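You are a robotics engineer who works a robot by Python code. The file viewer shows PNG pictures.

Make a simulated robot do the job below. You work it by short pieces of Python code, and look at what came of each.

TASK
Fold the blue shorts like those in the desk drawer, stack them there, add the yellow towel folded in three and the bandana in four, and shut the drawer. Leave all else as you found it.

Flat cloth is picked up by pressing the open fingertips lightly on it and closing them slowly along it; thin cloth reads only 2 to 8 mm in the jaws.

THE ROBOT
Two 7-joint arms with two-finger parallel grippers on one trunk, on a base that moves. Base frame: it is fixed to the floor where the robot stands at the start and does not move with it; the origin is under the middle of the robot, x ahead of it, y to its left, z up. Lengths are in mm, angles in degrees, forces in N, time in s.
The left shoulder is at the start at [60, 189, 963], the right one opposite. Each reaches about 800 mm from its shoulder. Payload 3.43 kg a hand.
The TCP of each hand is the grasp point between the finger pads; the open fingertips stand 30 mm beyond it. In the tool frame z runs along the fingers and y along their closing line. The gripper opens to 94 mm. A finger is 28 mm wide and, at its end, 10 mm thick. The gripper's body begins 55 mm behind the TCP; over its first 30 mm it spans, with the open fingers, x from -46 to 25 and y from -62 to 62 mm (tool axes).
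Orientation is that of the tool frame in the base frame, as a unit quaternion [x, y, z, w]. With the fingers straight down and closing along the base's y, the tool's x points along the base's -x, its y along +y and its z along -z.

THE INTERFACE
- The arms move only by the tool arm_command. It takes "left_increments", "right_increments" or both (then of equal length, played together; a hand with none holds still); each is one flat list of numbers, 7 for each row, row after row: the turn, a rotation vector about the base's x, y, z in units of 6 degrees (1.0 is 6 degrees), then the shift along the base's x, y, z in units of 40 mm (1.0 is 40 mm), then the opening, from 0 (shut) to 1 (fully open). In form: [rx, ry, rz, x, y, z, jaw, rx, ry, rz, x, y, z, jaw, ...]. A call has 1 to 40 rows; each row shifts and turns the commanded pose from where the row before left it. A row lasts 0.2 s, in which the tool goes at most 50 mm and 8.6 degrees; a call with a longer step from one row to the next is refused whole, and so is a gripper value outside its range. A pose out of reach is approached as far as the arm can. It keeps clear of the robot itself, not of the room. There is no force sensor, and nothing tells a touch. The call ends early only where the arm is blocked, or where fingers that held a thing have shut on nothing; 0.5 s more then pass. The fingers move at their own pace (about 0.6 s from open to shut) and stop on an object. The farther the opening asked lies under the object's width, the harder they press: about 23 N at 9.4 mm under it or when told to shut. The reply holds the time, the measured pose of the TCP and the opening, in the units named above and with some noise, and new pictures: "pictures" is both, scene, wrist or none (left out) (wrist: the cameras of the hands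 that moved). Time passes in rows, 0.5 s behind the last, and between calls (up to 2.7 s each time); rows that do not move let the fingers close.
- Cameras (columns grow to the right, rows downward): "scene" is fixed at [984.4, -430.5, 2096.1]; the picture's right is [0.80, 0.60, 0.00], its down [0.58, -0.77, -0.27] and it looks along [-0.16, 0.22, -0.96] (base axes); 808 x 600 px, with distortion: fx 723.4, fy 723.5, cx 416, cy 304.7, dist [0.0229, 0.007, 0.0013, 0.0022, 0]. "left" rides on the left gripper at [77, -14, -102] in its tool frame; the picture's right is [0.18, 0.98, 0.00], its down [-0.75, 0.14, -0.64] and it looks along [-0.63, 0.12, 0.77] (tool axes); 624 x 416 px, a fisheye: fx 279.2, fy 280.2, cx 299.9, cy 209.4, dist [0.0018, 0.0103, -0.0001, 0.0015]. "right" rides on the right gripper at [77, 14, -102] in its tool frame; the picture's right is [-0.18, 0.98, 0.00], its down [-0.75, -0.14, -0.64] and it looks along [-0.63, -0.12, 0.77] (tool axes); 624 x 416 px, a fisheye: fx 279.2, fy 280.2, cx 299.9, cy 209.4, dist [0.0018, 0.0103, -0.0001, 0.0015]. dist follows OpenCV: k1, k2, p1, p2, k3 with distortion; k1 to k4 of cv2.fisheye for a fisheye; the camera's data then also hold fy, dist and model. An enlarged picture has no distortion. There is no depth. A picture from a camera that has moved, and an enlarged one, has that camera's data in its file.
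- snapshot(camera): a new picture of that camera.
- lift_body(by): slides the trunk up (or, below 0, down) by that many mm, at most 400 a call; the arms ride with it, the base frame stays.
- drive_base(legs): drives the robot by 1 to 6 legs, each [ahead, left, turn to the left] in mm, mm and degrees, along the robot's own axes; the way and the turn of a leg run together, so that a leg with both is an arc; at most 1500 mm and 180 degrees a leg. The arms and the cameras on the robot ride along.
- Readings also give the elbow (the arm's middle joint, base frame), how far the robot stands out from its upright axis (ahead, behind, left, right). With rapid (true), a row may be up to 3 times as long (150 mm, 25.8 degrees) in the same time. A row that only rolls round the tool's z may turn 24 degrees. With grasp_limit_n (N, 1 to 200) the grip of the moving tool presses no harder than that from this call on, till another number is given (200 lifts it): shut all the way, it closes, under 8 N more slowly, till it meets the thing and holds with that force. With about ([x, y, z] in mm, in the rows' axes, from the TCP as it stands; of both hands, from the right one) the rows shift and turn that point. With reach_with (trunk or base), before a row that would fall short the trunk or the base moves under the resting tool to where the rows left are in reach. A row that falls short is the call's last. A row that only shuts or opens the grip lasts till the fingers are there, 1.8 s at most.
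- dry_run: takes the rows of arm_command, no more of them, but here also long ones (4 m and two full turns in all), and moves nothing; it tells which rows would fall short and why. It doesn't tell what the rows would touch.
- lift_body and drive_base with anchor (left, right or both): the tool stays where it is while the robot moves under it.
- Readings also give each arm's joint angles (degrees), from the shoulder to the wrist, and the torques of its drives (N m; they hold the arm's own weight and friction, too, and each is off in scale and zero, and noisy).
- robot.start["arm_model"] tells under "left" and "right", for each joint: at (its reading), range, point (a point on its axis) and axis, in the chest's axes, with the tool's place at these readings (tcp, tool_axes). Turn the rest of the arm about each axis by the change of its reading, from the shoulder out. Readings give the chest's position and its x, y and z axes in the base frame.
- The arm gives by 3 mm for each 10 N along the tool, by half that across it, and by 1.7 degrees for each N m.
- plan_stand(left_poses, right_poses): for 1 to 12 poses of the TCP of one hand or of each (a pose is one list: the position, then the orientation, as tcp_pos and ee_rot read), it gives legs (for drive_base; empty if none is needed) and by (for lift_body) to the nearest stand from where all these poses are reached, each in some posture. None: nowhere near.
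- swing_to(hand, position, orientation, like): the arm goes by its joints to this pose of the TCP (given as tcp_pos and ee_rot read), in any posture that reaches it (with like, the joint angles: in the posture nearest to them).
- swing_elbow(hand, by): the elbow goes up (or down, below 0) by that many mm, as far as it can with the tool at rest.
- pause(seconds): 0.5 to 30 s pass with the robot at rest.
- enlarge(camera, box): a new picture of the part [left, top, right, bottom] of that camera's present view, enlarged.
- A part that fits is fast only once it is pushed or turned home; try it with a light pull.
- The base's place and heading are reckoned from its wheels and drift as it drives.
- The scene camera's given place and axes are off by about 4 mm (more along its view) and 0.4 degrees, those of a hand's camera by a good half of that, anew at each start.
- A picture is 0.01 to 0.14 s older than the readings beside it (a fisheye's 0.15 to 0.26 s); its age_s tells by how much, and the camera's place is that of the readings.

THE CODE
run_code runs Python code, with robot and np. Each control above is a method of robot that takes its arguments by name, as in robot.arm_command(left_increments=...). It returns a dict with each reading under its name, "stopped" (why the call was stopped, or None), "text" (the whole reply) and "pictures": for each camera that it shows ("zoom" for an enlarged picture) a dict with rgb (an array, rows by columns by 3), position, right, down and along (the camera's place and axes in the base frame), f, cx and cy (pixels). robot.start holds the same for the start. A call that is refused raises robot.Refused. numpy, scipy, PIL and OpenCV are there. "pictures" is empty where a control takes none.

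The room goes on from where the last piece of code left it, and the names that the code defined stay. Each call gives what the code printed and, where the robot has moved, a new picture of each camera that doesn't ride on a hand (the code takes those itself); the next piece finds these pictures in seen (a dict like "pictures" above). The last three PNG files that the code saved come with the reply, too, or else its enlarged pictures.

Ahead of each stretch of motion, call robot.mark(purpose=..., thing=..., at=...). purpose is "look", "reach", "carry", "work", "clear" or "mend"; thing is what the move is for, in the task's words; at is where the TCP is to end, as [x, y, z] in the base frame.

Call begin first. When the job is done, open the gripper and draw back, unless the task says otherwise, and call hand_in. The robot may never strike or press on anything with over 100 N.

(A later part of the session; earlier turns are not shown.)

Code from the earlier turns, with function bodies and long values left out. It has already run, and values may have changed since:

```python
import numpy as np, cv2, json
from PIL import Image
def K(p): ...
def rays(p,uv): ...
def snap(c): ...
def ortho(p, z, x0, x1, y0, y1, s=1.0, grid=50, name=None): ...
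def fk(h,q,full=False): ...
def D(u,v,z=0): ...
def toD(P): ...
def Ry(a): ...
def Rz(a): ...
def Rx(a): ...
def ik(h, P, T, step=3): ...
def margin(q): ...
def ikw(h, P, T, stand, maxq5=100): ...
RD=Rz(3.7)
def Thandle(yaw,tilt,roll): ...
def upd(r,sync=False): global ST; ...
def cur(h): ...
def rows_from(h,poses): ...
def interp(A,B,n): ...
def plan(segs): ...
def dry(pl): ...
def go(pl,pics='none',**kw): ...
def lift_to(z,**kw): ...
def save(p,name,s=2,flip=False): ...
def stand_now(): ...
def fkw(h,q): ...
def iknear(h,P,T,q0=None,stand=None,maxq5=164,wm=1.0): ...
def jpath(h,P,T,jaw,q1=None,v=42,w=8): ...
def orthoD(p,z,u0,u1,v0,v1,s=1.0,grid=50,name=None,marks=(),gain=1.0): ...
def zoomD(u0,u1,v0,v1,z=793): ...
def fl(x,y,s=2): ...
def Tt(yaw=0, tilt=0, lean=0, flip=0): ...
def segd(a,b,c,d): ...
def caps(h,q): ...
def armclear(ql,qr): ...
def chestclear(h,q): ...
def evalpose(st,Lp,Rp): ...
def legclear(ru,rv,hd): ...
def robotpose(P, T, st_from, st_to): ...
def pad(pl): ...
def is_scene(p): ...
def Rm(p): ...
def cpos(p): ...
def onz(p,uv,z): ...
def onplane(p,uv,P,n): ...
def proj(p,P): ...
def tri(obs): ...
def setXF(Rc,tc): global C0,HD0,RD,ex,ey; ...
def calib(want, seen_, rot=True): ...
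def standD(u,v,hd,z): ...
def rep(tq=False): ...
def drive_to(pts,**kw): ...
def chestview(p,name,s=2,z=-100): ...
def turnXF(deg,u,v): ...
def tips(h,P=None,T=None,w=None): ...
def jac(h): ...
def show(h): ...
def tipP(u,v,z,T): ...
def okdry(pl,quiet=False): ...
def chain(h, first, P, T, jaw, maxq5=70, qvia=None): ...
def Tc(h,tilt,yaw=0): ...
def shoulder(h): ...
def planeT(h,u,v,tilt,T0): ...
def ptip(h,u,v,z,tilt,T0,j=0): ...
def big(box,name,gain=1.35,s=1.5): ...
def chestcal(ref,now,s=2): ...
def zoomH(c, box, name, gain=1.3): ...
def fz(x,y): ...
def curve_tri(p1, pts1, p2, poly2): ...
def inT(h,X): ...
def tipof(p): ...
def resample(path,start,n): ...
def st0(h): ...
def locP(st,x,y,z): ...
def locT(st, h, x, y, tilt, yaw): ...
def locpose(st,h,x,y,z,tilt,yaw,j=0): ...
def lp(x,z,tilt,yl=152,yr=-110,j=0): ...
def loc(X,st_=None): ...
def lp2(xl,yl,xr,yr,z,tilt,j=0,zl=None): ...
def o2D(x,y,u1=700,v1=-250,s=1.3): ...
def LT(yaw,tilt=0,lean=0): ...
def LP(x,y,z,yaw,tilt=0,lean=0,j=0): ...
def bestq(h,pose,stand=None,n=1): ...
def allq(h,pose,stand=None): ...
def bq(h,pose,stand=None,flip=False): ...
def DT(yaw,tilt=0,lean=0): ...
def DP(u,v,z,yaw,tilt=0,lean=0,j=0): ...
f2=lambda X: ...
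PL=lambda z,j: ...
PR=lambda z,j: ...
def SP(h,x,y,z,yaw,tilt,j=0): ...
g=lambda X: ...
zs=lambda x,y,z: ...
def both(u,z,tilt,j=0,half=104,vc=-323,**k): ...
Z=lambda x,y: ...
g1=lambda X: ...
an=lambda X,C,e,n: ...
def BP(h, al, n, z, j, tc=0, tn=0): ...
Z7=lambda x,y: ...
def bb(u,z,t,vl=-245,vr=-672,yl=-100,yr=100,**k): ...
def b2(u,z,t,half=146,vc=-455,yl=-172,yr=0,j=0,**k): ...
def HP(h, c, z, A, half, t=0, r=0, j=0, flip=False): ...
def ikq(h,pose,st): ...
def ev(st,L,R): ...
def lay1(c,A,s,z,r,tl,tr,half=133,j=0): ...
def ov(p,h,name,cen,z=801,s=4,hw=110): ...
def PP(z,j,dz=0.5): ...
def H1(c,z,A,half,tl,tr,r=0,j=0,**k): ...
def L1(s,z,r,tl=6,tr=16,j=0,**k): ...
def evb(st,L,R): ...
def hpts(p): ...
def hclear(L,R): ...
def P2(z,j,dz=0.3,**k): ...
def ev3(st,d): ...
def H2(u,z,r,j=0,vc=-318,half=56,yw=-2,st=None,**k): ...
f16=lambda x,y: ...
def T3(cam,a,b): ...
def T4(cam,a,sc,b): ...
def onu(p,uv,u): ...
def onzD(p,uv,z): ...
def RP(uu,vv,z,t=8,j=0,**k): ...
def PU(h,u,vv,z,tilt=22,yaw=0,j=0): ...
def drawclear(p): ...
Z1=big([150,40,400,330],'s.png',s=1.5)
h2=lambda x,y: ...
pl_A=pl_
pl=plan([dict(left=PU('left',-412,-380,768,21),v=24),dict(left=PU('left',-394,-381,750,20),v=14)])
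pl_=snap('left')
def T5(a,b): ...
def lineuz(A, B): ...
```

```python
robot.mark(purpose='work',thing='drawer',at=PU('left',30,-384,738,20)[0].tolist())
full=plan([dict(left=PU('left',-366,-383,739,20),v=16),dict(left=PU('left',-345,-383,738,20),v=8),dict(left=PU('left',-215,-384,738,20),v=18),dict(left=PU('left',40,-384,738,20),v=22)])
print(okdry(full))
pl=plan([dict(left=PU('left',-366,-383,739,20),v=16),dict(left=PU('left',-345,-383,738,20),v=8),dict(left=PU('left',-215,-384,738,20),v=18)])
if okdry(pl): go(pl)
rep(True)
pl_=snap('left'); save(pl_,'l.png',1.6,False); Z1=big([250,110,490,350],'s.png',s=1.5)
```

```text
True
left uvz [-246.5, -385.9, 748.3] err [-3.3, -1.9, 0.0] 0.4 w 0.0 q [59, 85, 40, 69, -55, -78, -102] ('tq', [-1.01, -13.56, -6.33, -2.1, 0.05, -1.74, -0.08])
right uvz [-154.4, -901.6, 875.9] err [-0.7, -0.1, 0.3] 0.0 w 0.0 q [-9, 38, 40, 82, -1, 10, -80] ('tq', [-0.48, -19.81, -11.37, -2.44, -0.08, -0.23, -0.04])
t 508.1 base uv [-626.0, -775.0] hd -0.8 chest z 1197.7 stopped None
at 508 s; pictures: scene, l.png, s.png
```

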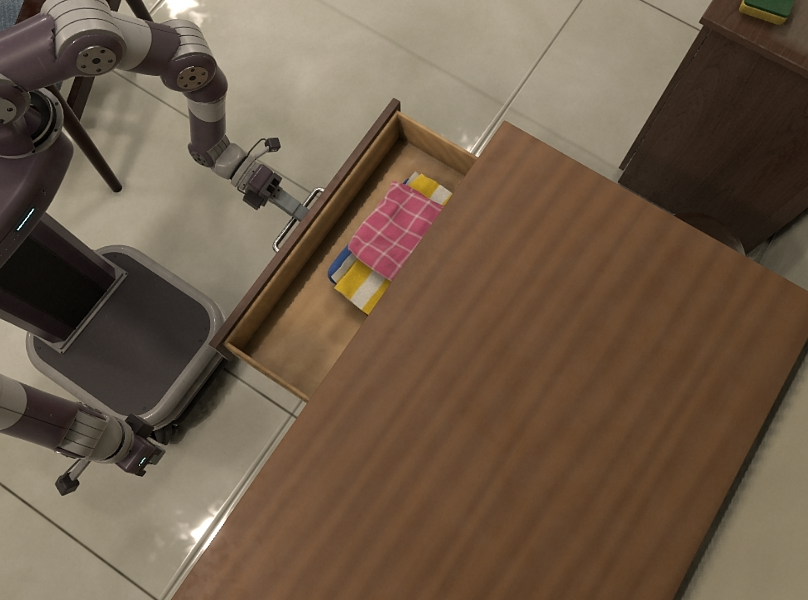

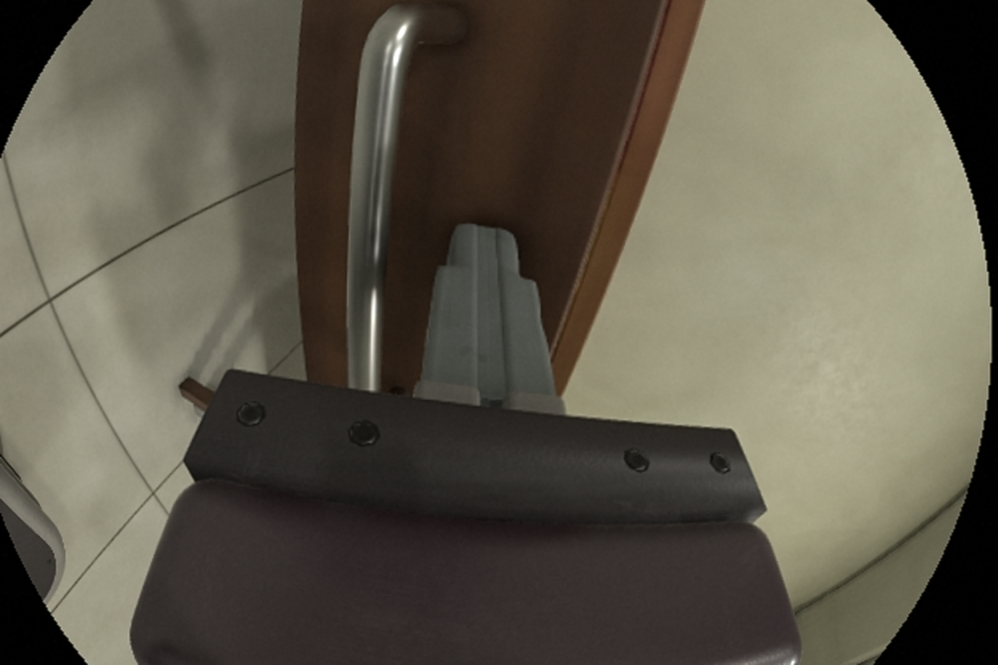

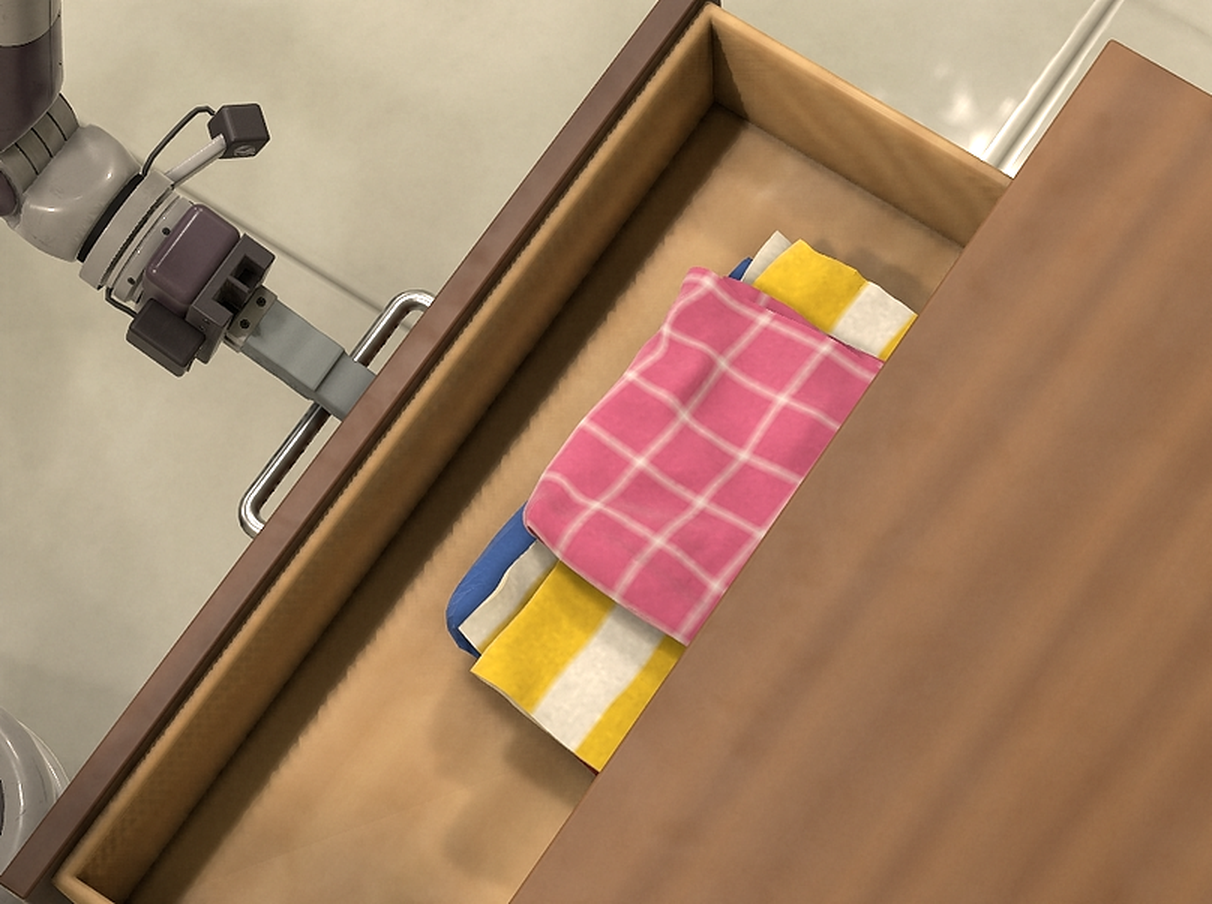

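```python
b=[onzD(Z1,Z(*q),702) for q in ((392,315),(256,497))]; print(b)
rem=-27-np.mean([x[0] for x in b]); tip_now=toD(cur('left')[0]+cur('left')[1][:,2]*30); print(rem,tip_now, 'shut at told tip u',tip_now[0]+rem)
uS=tip_now[0]+rem
pl=plan([dict(left=PU('left',-60,-384,738,20),v=20),dict(left=PU('left',uS-12,-384,737,20),v=14)])
if okdry(pl): go(pl)
rep(True)
pl_=snap('left'); save(pl_,'l.png',1.6,False); Z1=big([340,215,460,335],'s.png',s=1.5)
```

```text
[array([-264.2, -314.6,  702. ]), array([-263.7, -443. ,  702. ])]
236.95 [-218.30448353 -386.09705835  737.92699255] shut at told tip u 18.645516465496144
left uvz [-25.8, -389.4, 746.1] err [-4.2, -5.4, -1.2] 1.1 w 0.0 q [31, 100, 19, 44, -36, -55, -79] ('tq', [3.18, -21.1, -12.23, -6.87, 1.98, -1.45, -0.06])
right uvz [-153.9, -902.3, 875.7] err [-0.2, -0.9, 0.1] 0.1 w 0.0 q [-9, 38, 40, 82, -1, 10, -80] ('tq', [-0.93, -21.16, -10.95, -1.95, -0.14, -0.31, -0.03])
t 511.1 base uv [-626.0, -775.0] hd -0.8 chest z 1197.8 stopped None
at 511 s; pictures: scene, l.png, s.png
```

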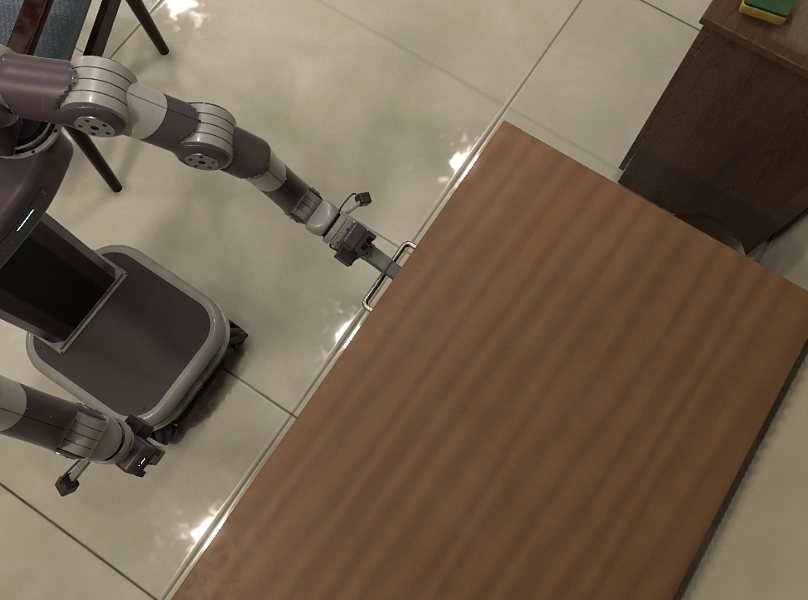

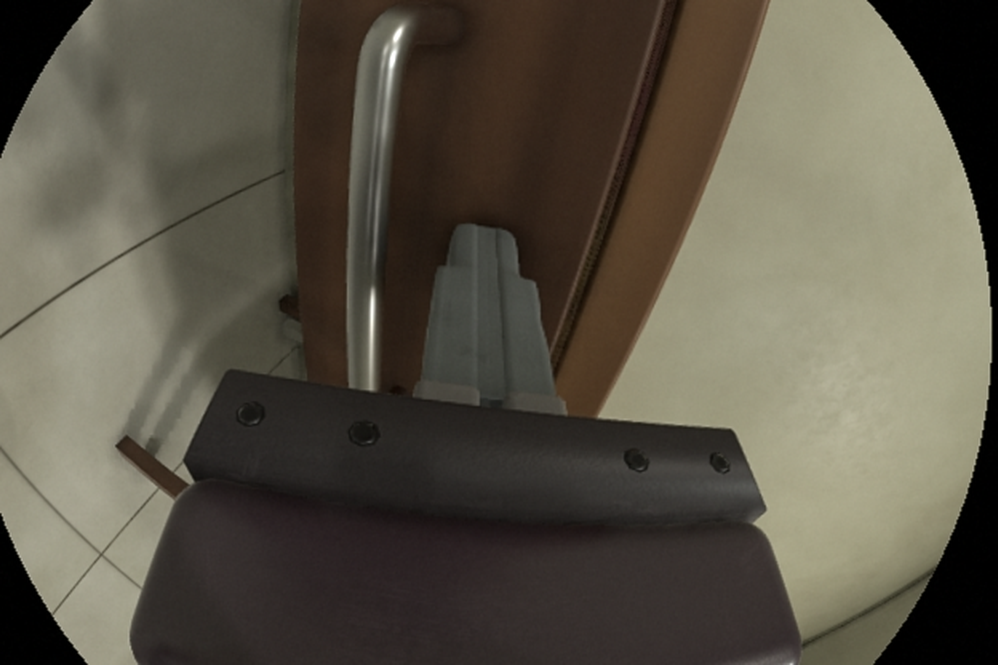

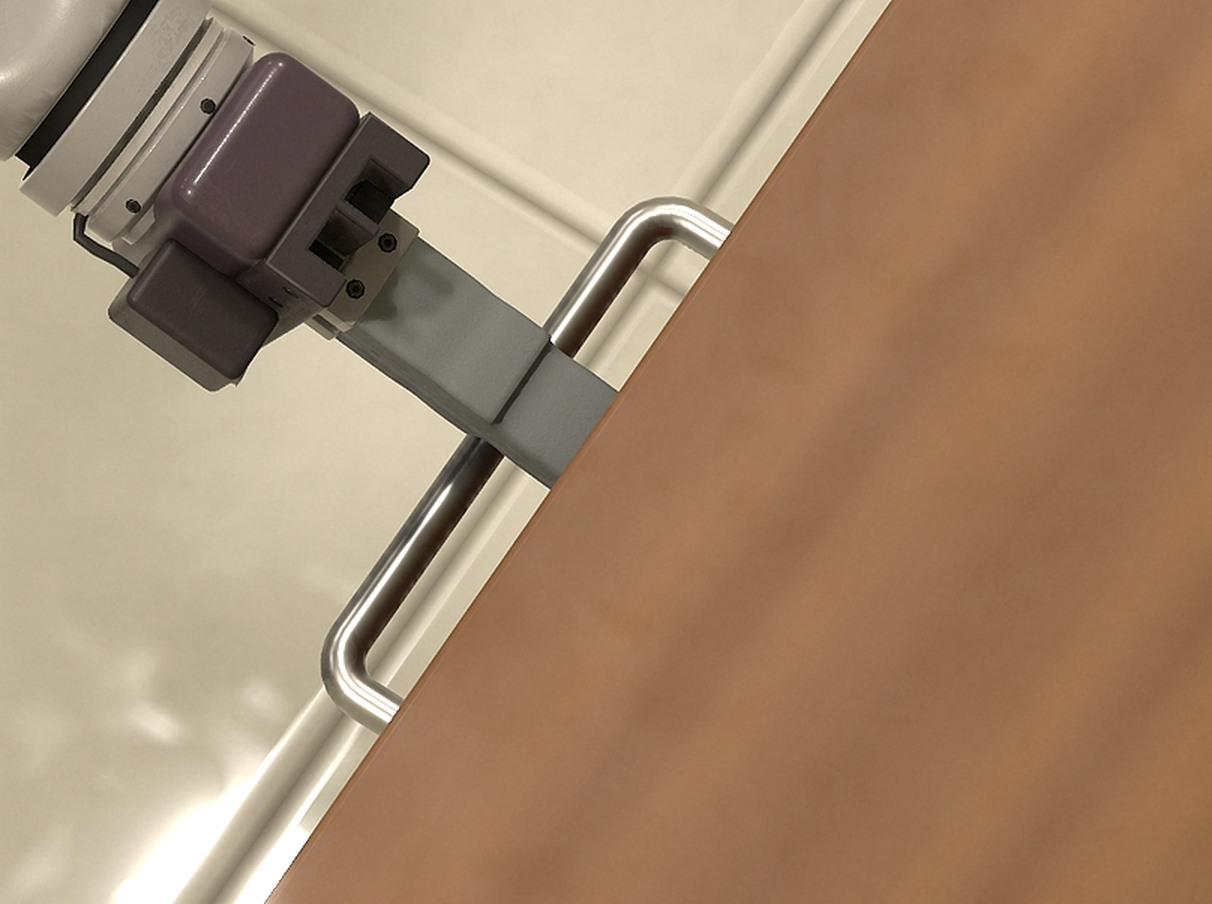

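```python
b=[onzD(Z1,Z(*q),702) for q in ((612,258),(368,610))]; print(b)
rem=-27-np.mean([x[0] for x in b]); tip_now=toD(cur('left')[0]+cur('left')[1][:,2]*30); print(rem,tip_now); uS=tip_now[0]+rem
pl=plan([dict(left=PU('left',uS+7,-391,736,20),v=5)])
if rem<25 and okdry(pl): go(pl)
rep(True)
Z1=big([340,215,460,335],'s.png',s=1.5)
ps=snap('scene'); p0=robot.start['pictures']['scene']['rgb']
cr=lambda a:cv2.resize(a[225:330,345:450],None,fx=6,fy=6,interpolation=cv2.INTER_CUBIC)
Image.fromarray(np.clip(np.hstack([cr(p0),cr(ps['rgb'])])*1.3,0,255).astype(np.uint8)).save('cmp.png')
```

```text
[array([ -42.5, -317.2,  702. ]), array([ -41.8, -436. ,  702. ])]
15.149999999999999 [   2.35337366 -389.8290502   735.68694464]
left uvz [-11.9, -390.2, 745.9] err [-8.2, 0.8, -0.4] 0.2 w 0.0 q [29, 102, 16, 40, -35, -52, -78] ('tq', [-5.13, -18.5, -11.63, -6.21, -0.09, -1.79, -0.07])
right uvz [-155.2, -900.9, 876.5] err [-1.5, 0.5, 0.9] 0.1 w 0.0 q [-9, 38, 40, 82, -1, 10, -80] ('tq', [-0.76, -19.77, -11.76, -2.44, -0.09, -0.26, -0.09])
t 512.2 base uv [-626.0, -775.0] hd -0.8 chest z 1197.8 stopped None
at 512 s; pictures: scene, s.png, cmp.png
```

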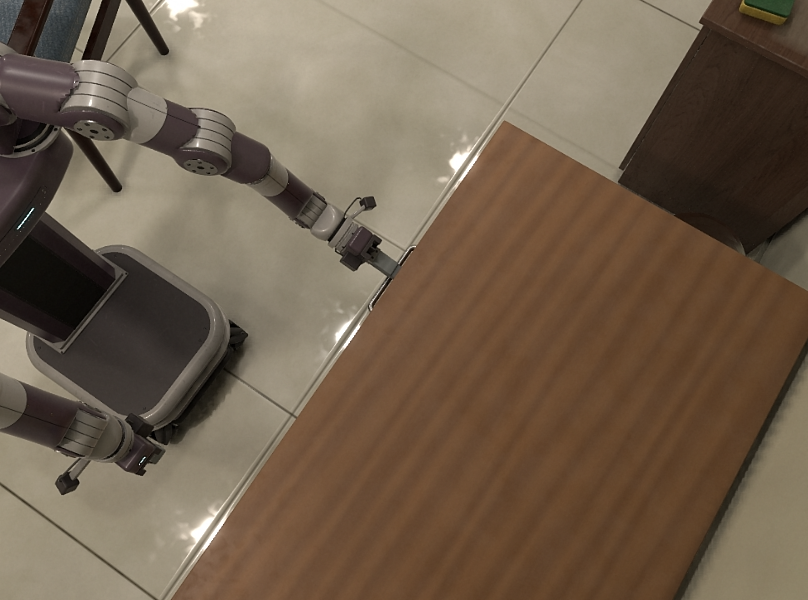

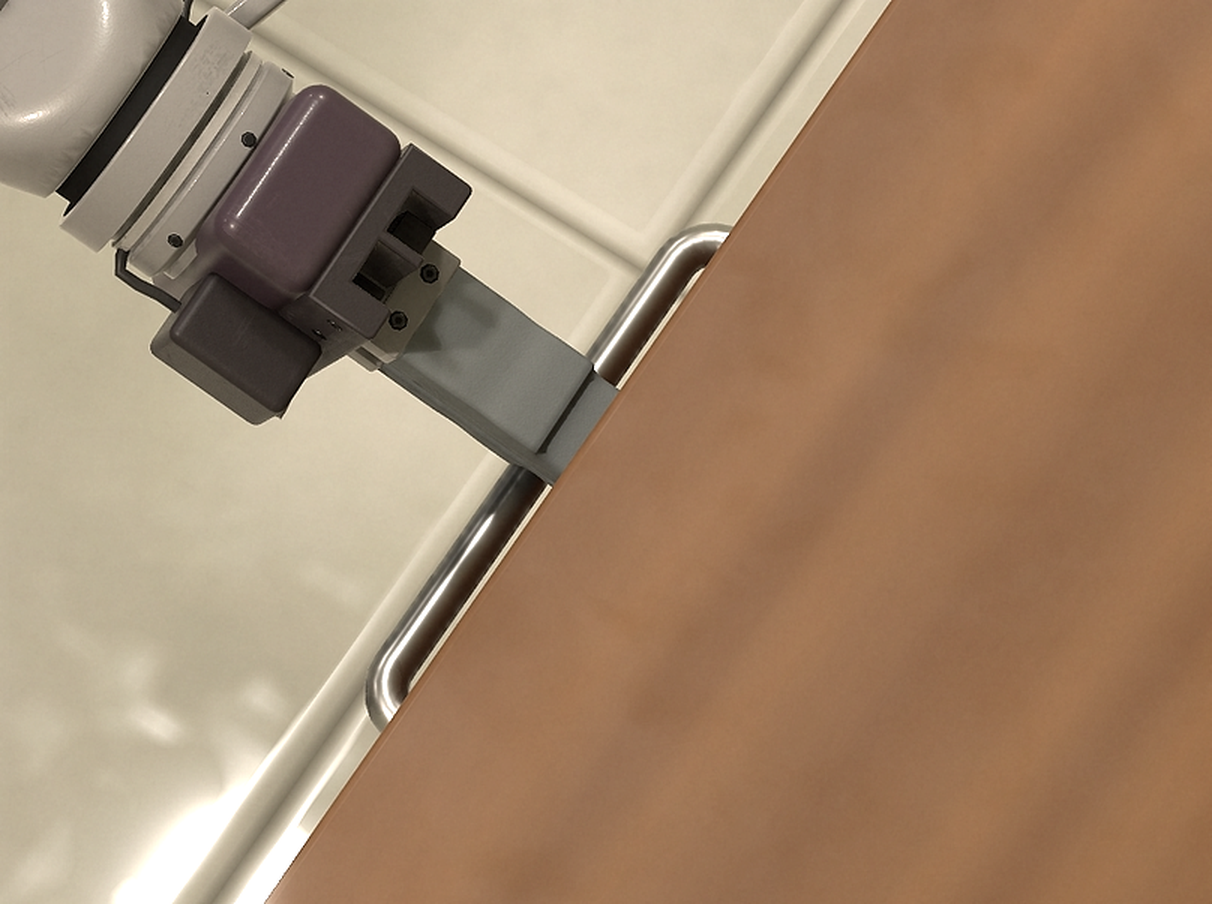

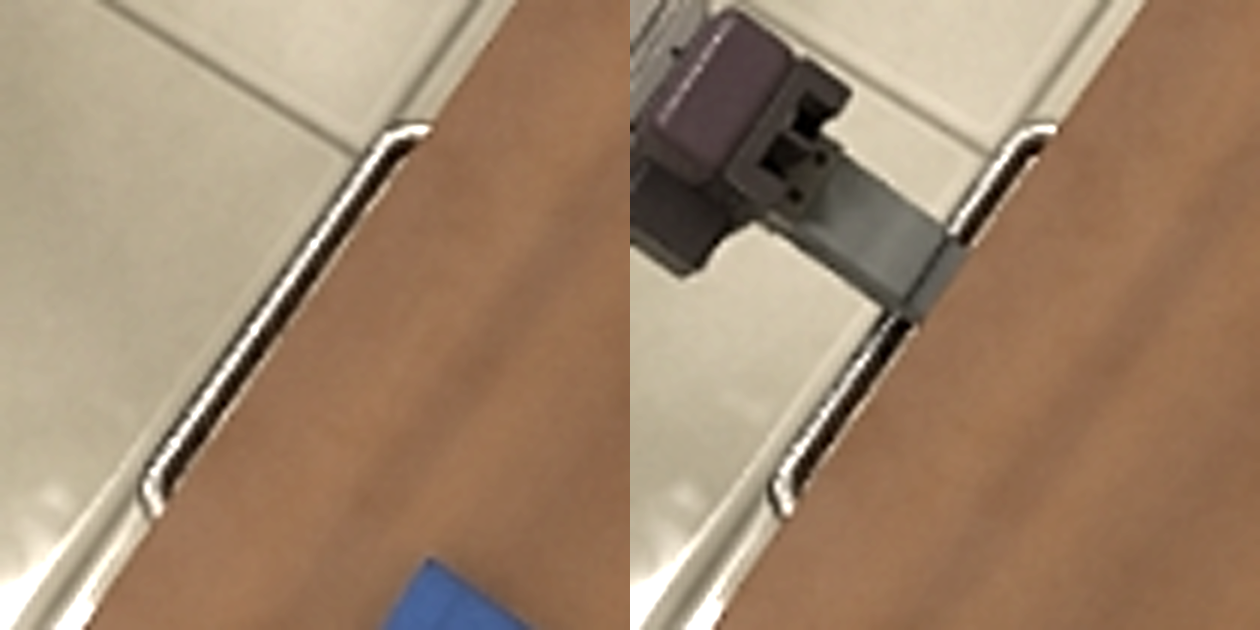

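```python
e1=PU('left',-60,-391,762,20); e2=PU('left',-190,-400,815,24,j=1.0)
robot.mark(purpose='clear',thing='drawer',at=e2[0].tolist())
R0=st0('right')
pl=plan([dict(left=PU('left',uS-8,-391,740,20),right=R0,v=10),dict(left=e1,right=(R0[0],R0[1],0.3),v=30),dict(left=e2,right=(R0[0],R0[1],1.0),v=36)])
if okdry(pl): go(pl)
rep(True)
ps=snap('scene')
Image.fromarray(np.clip(np.hstack([cr(p0),cr(ps['rgb'])])*1.3,0,255).astype(np.uint8)).save('cmp.png')
Image.fromarray(np.hstack([p0,ps['rgb']])).save('all.png'); save(snap('left'),'l.png',1.8,False)
```

```text
left uvz [-218.7, -400.1, 827.1] err [-1.3, -0.1, -0.1] 0.3 w 94.1 q [51, 66, 44, 87, -46, -77, -103] ('tq', [0.0, -11.77, -4.15, -0.19, -0.2, -1.15, -0.11])
right uvz [-154.2, -902.3, 875.9] err [-0.5, -0.8, 0.3] 0.3 w 94.1 q [-9, 38, 40, 82, -1, 10, -80] ('tq', [-0.78, -20.41, -11.24, -1.81, -0.11, -0.3, -0.03])
t 515.2 base uv [-626.0, -775.0] hd -0.8 chest z 1202.5 stopped None
at 515 s; pictures: scene, cmp.png, all.png, l.png
```

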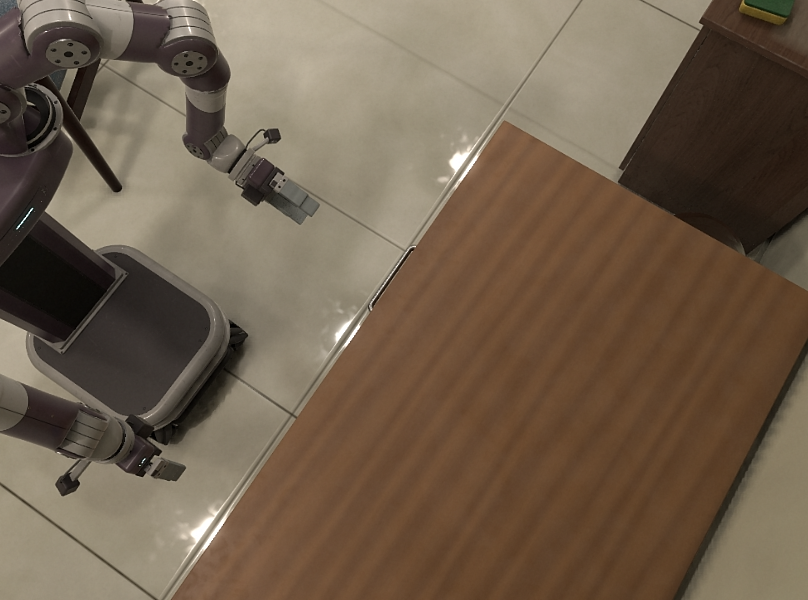

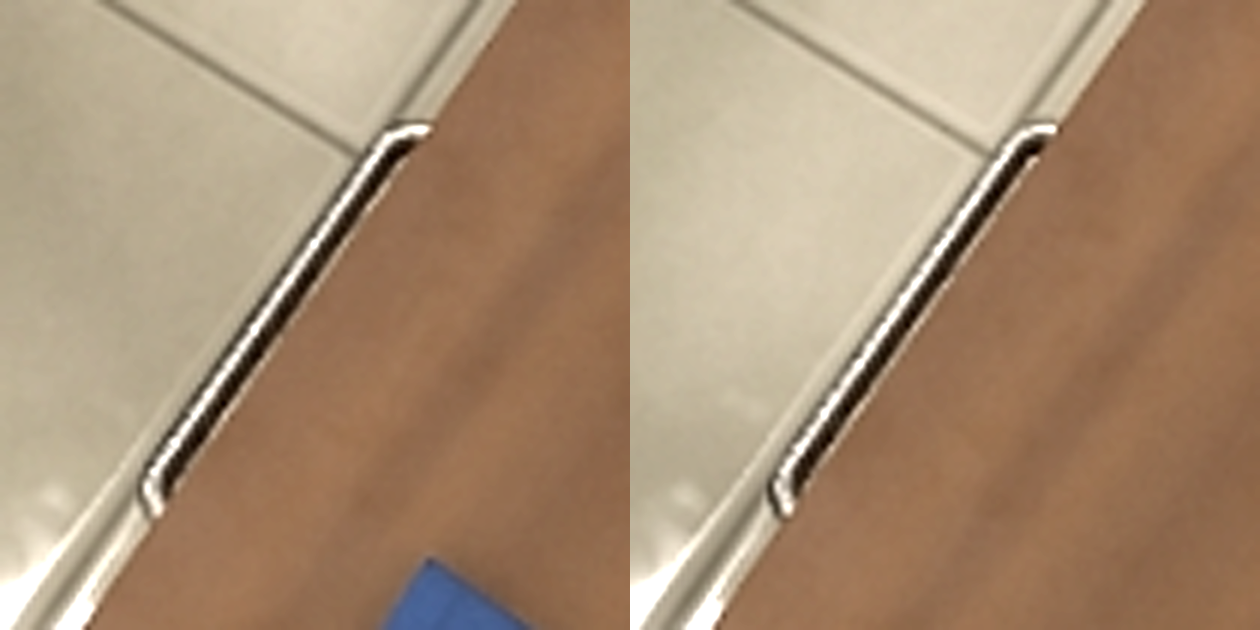

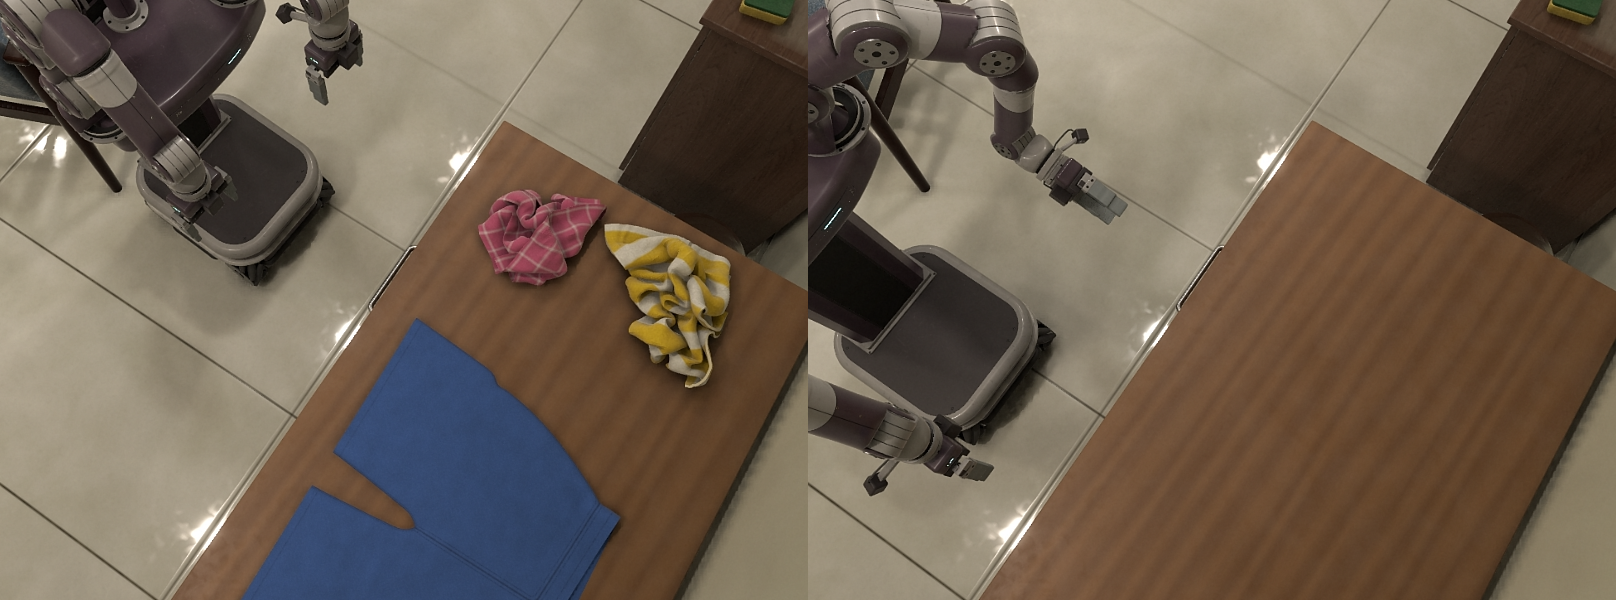

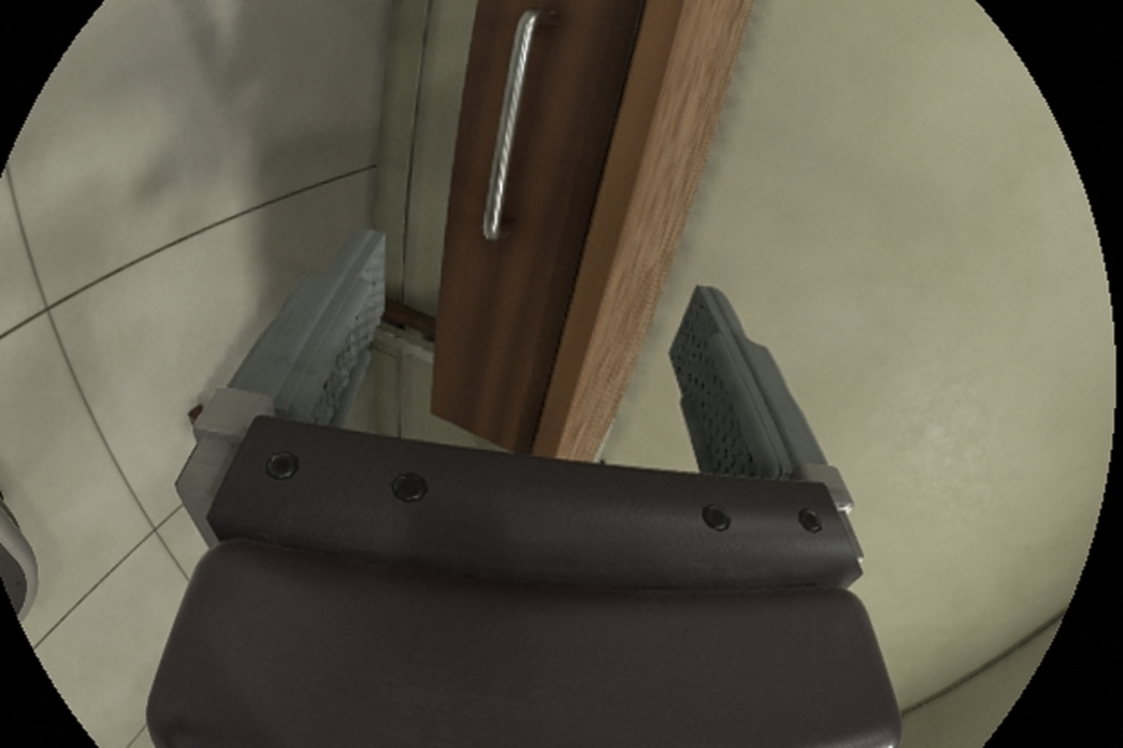

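Request:
hand_in()

```text
Handed in.
```

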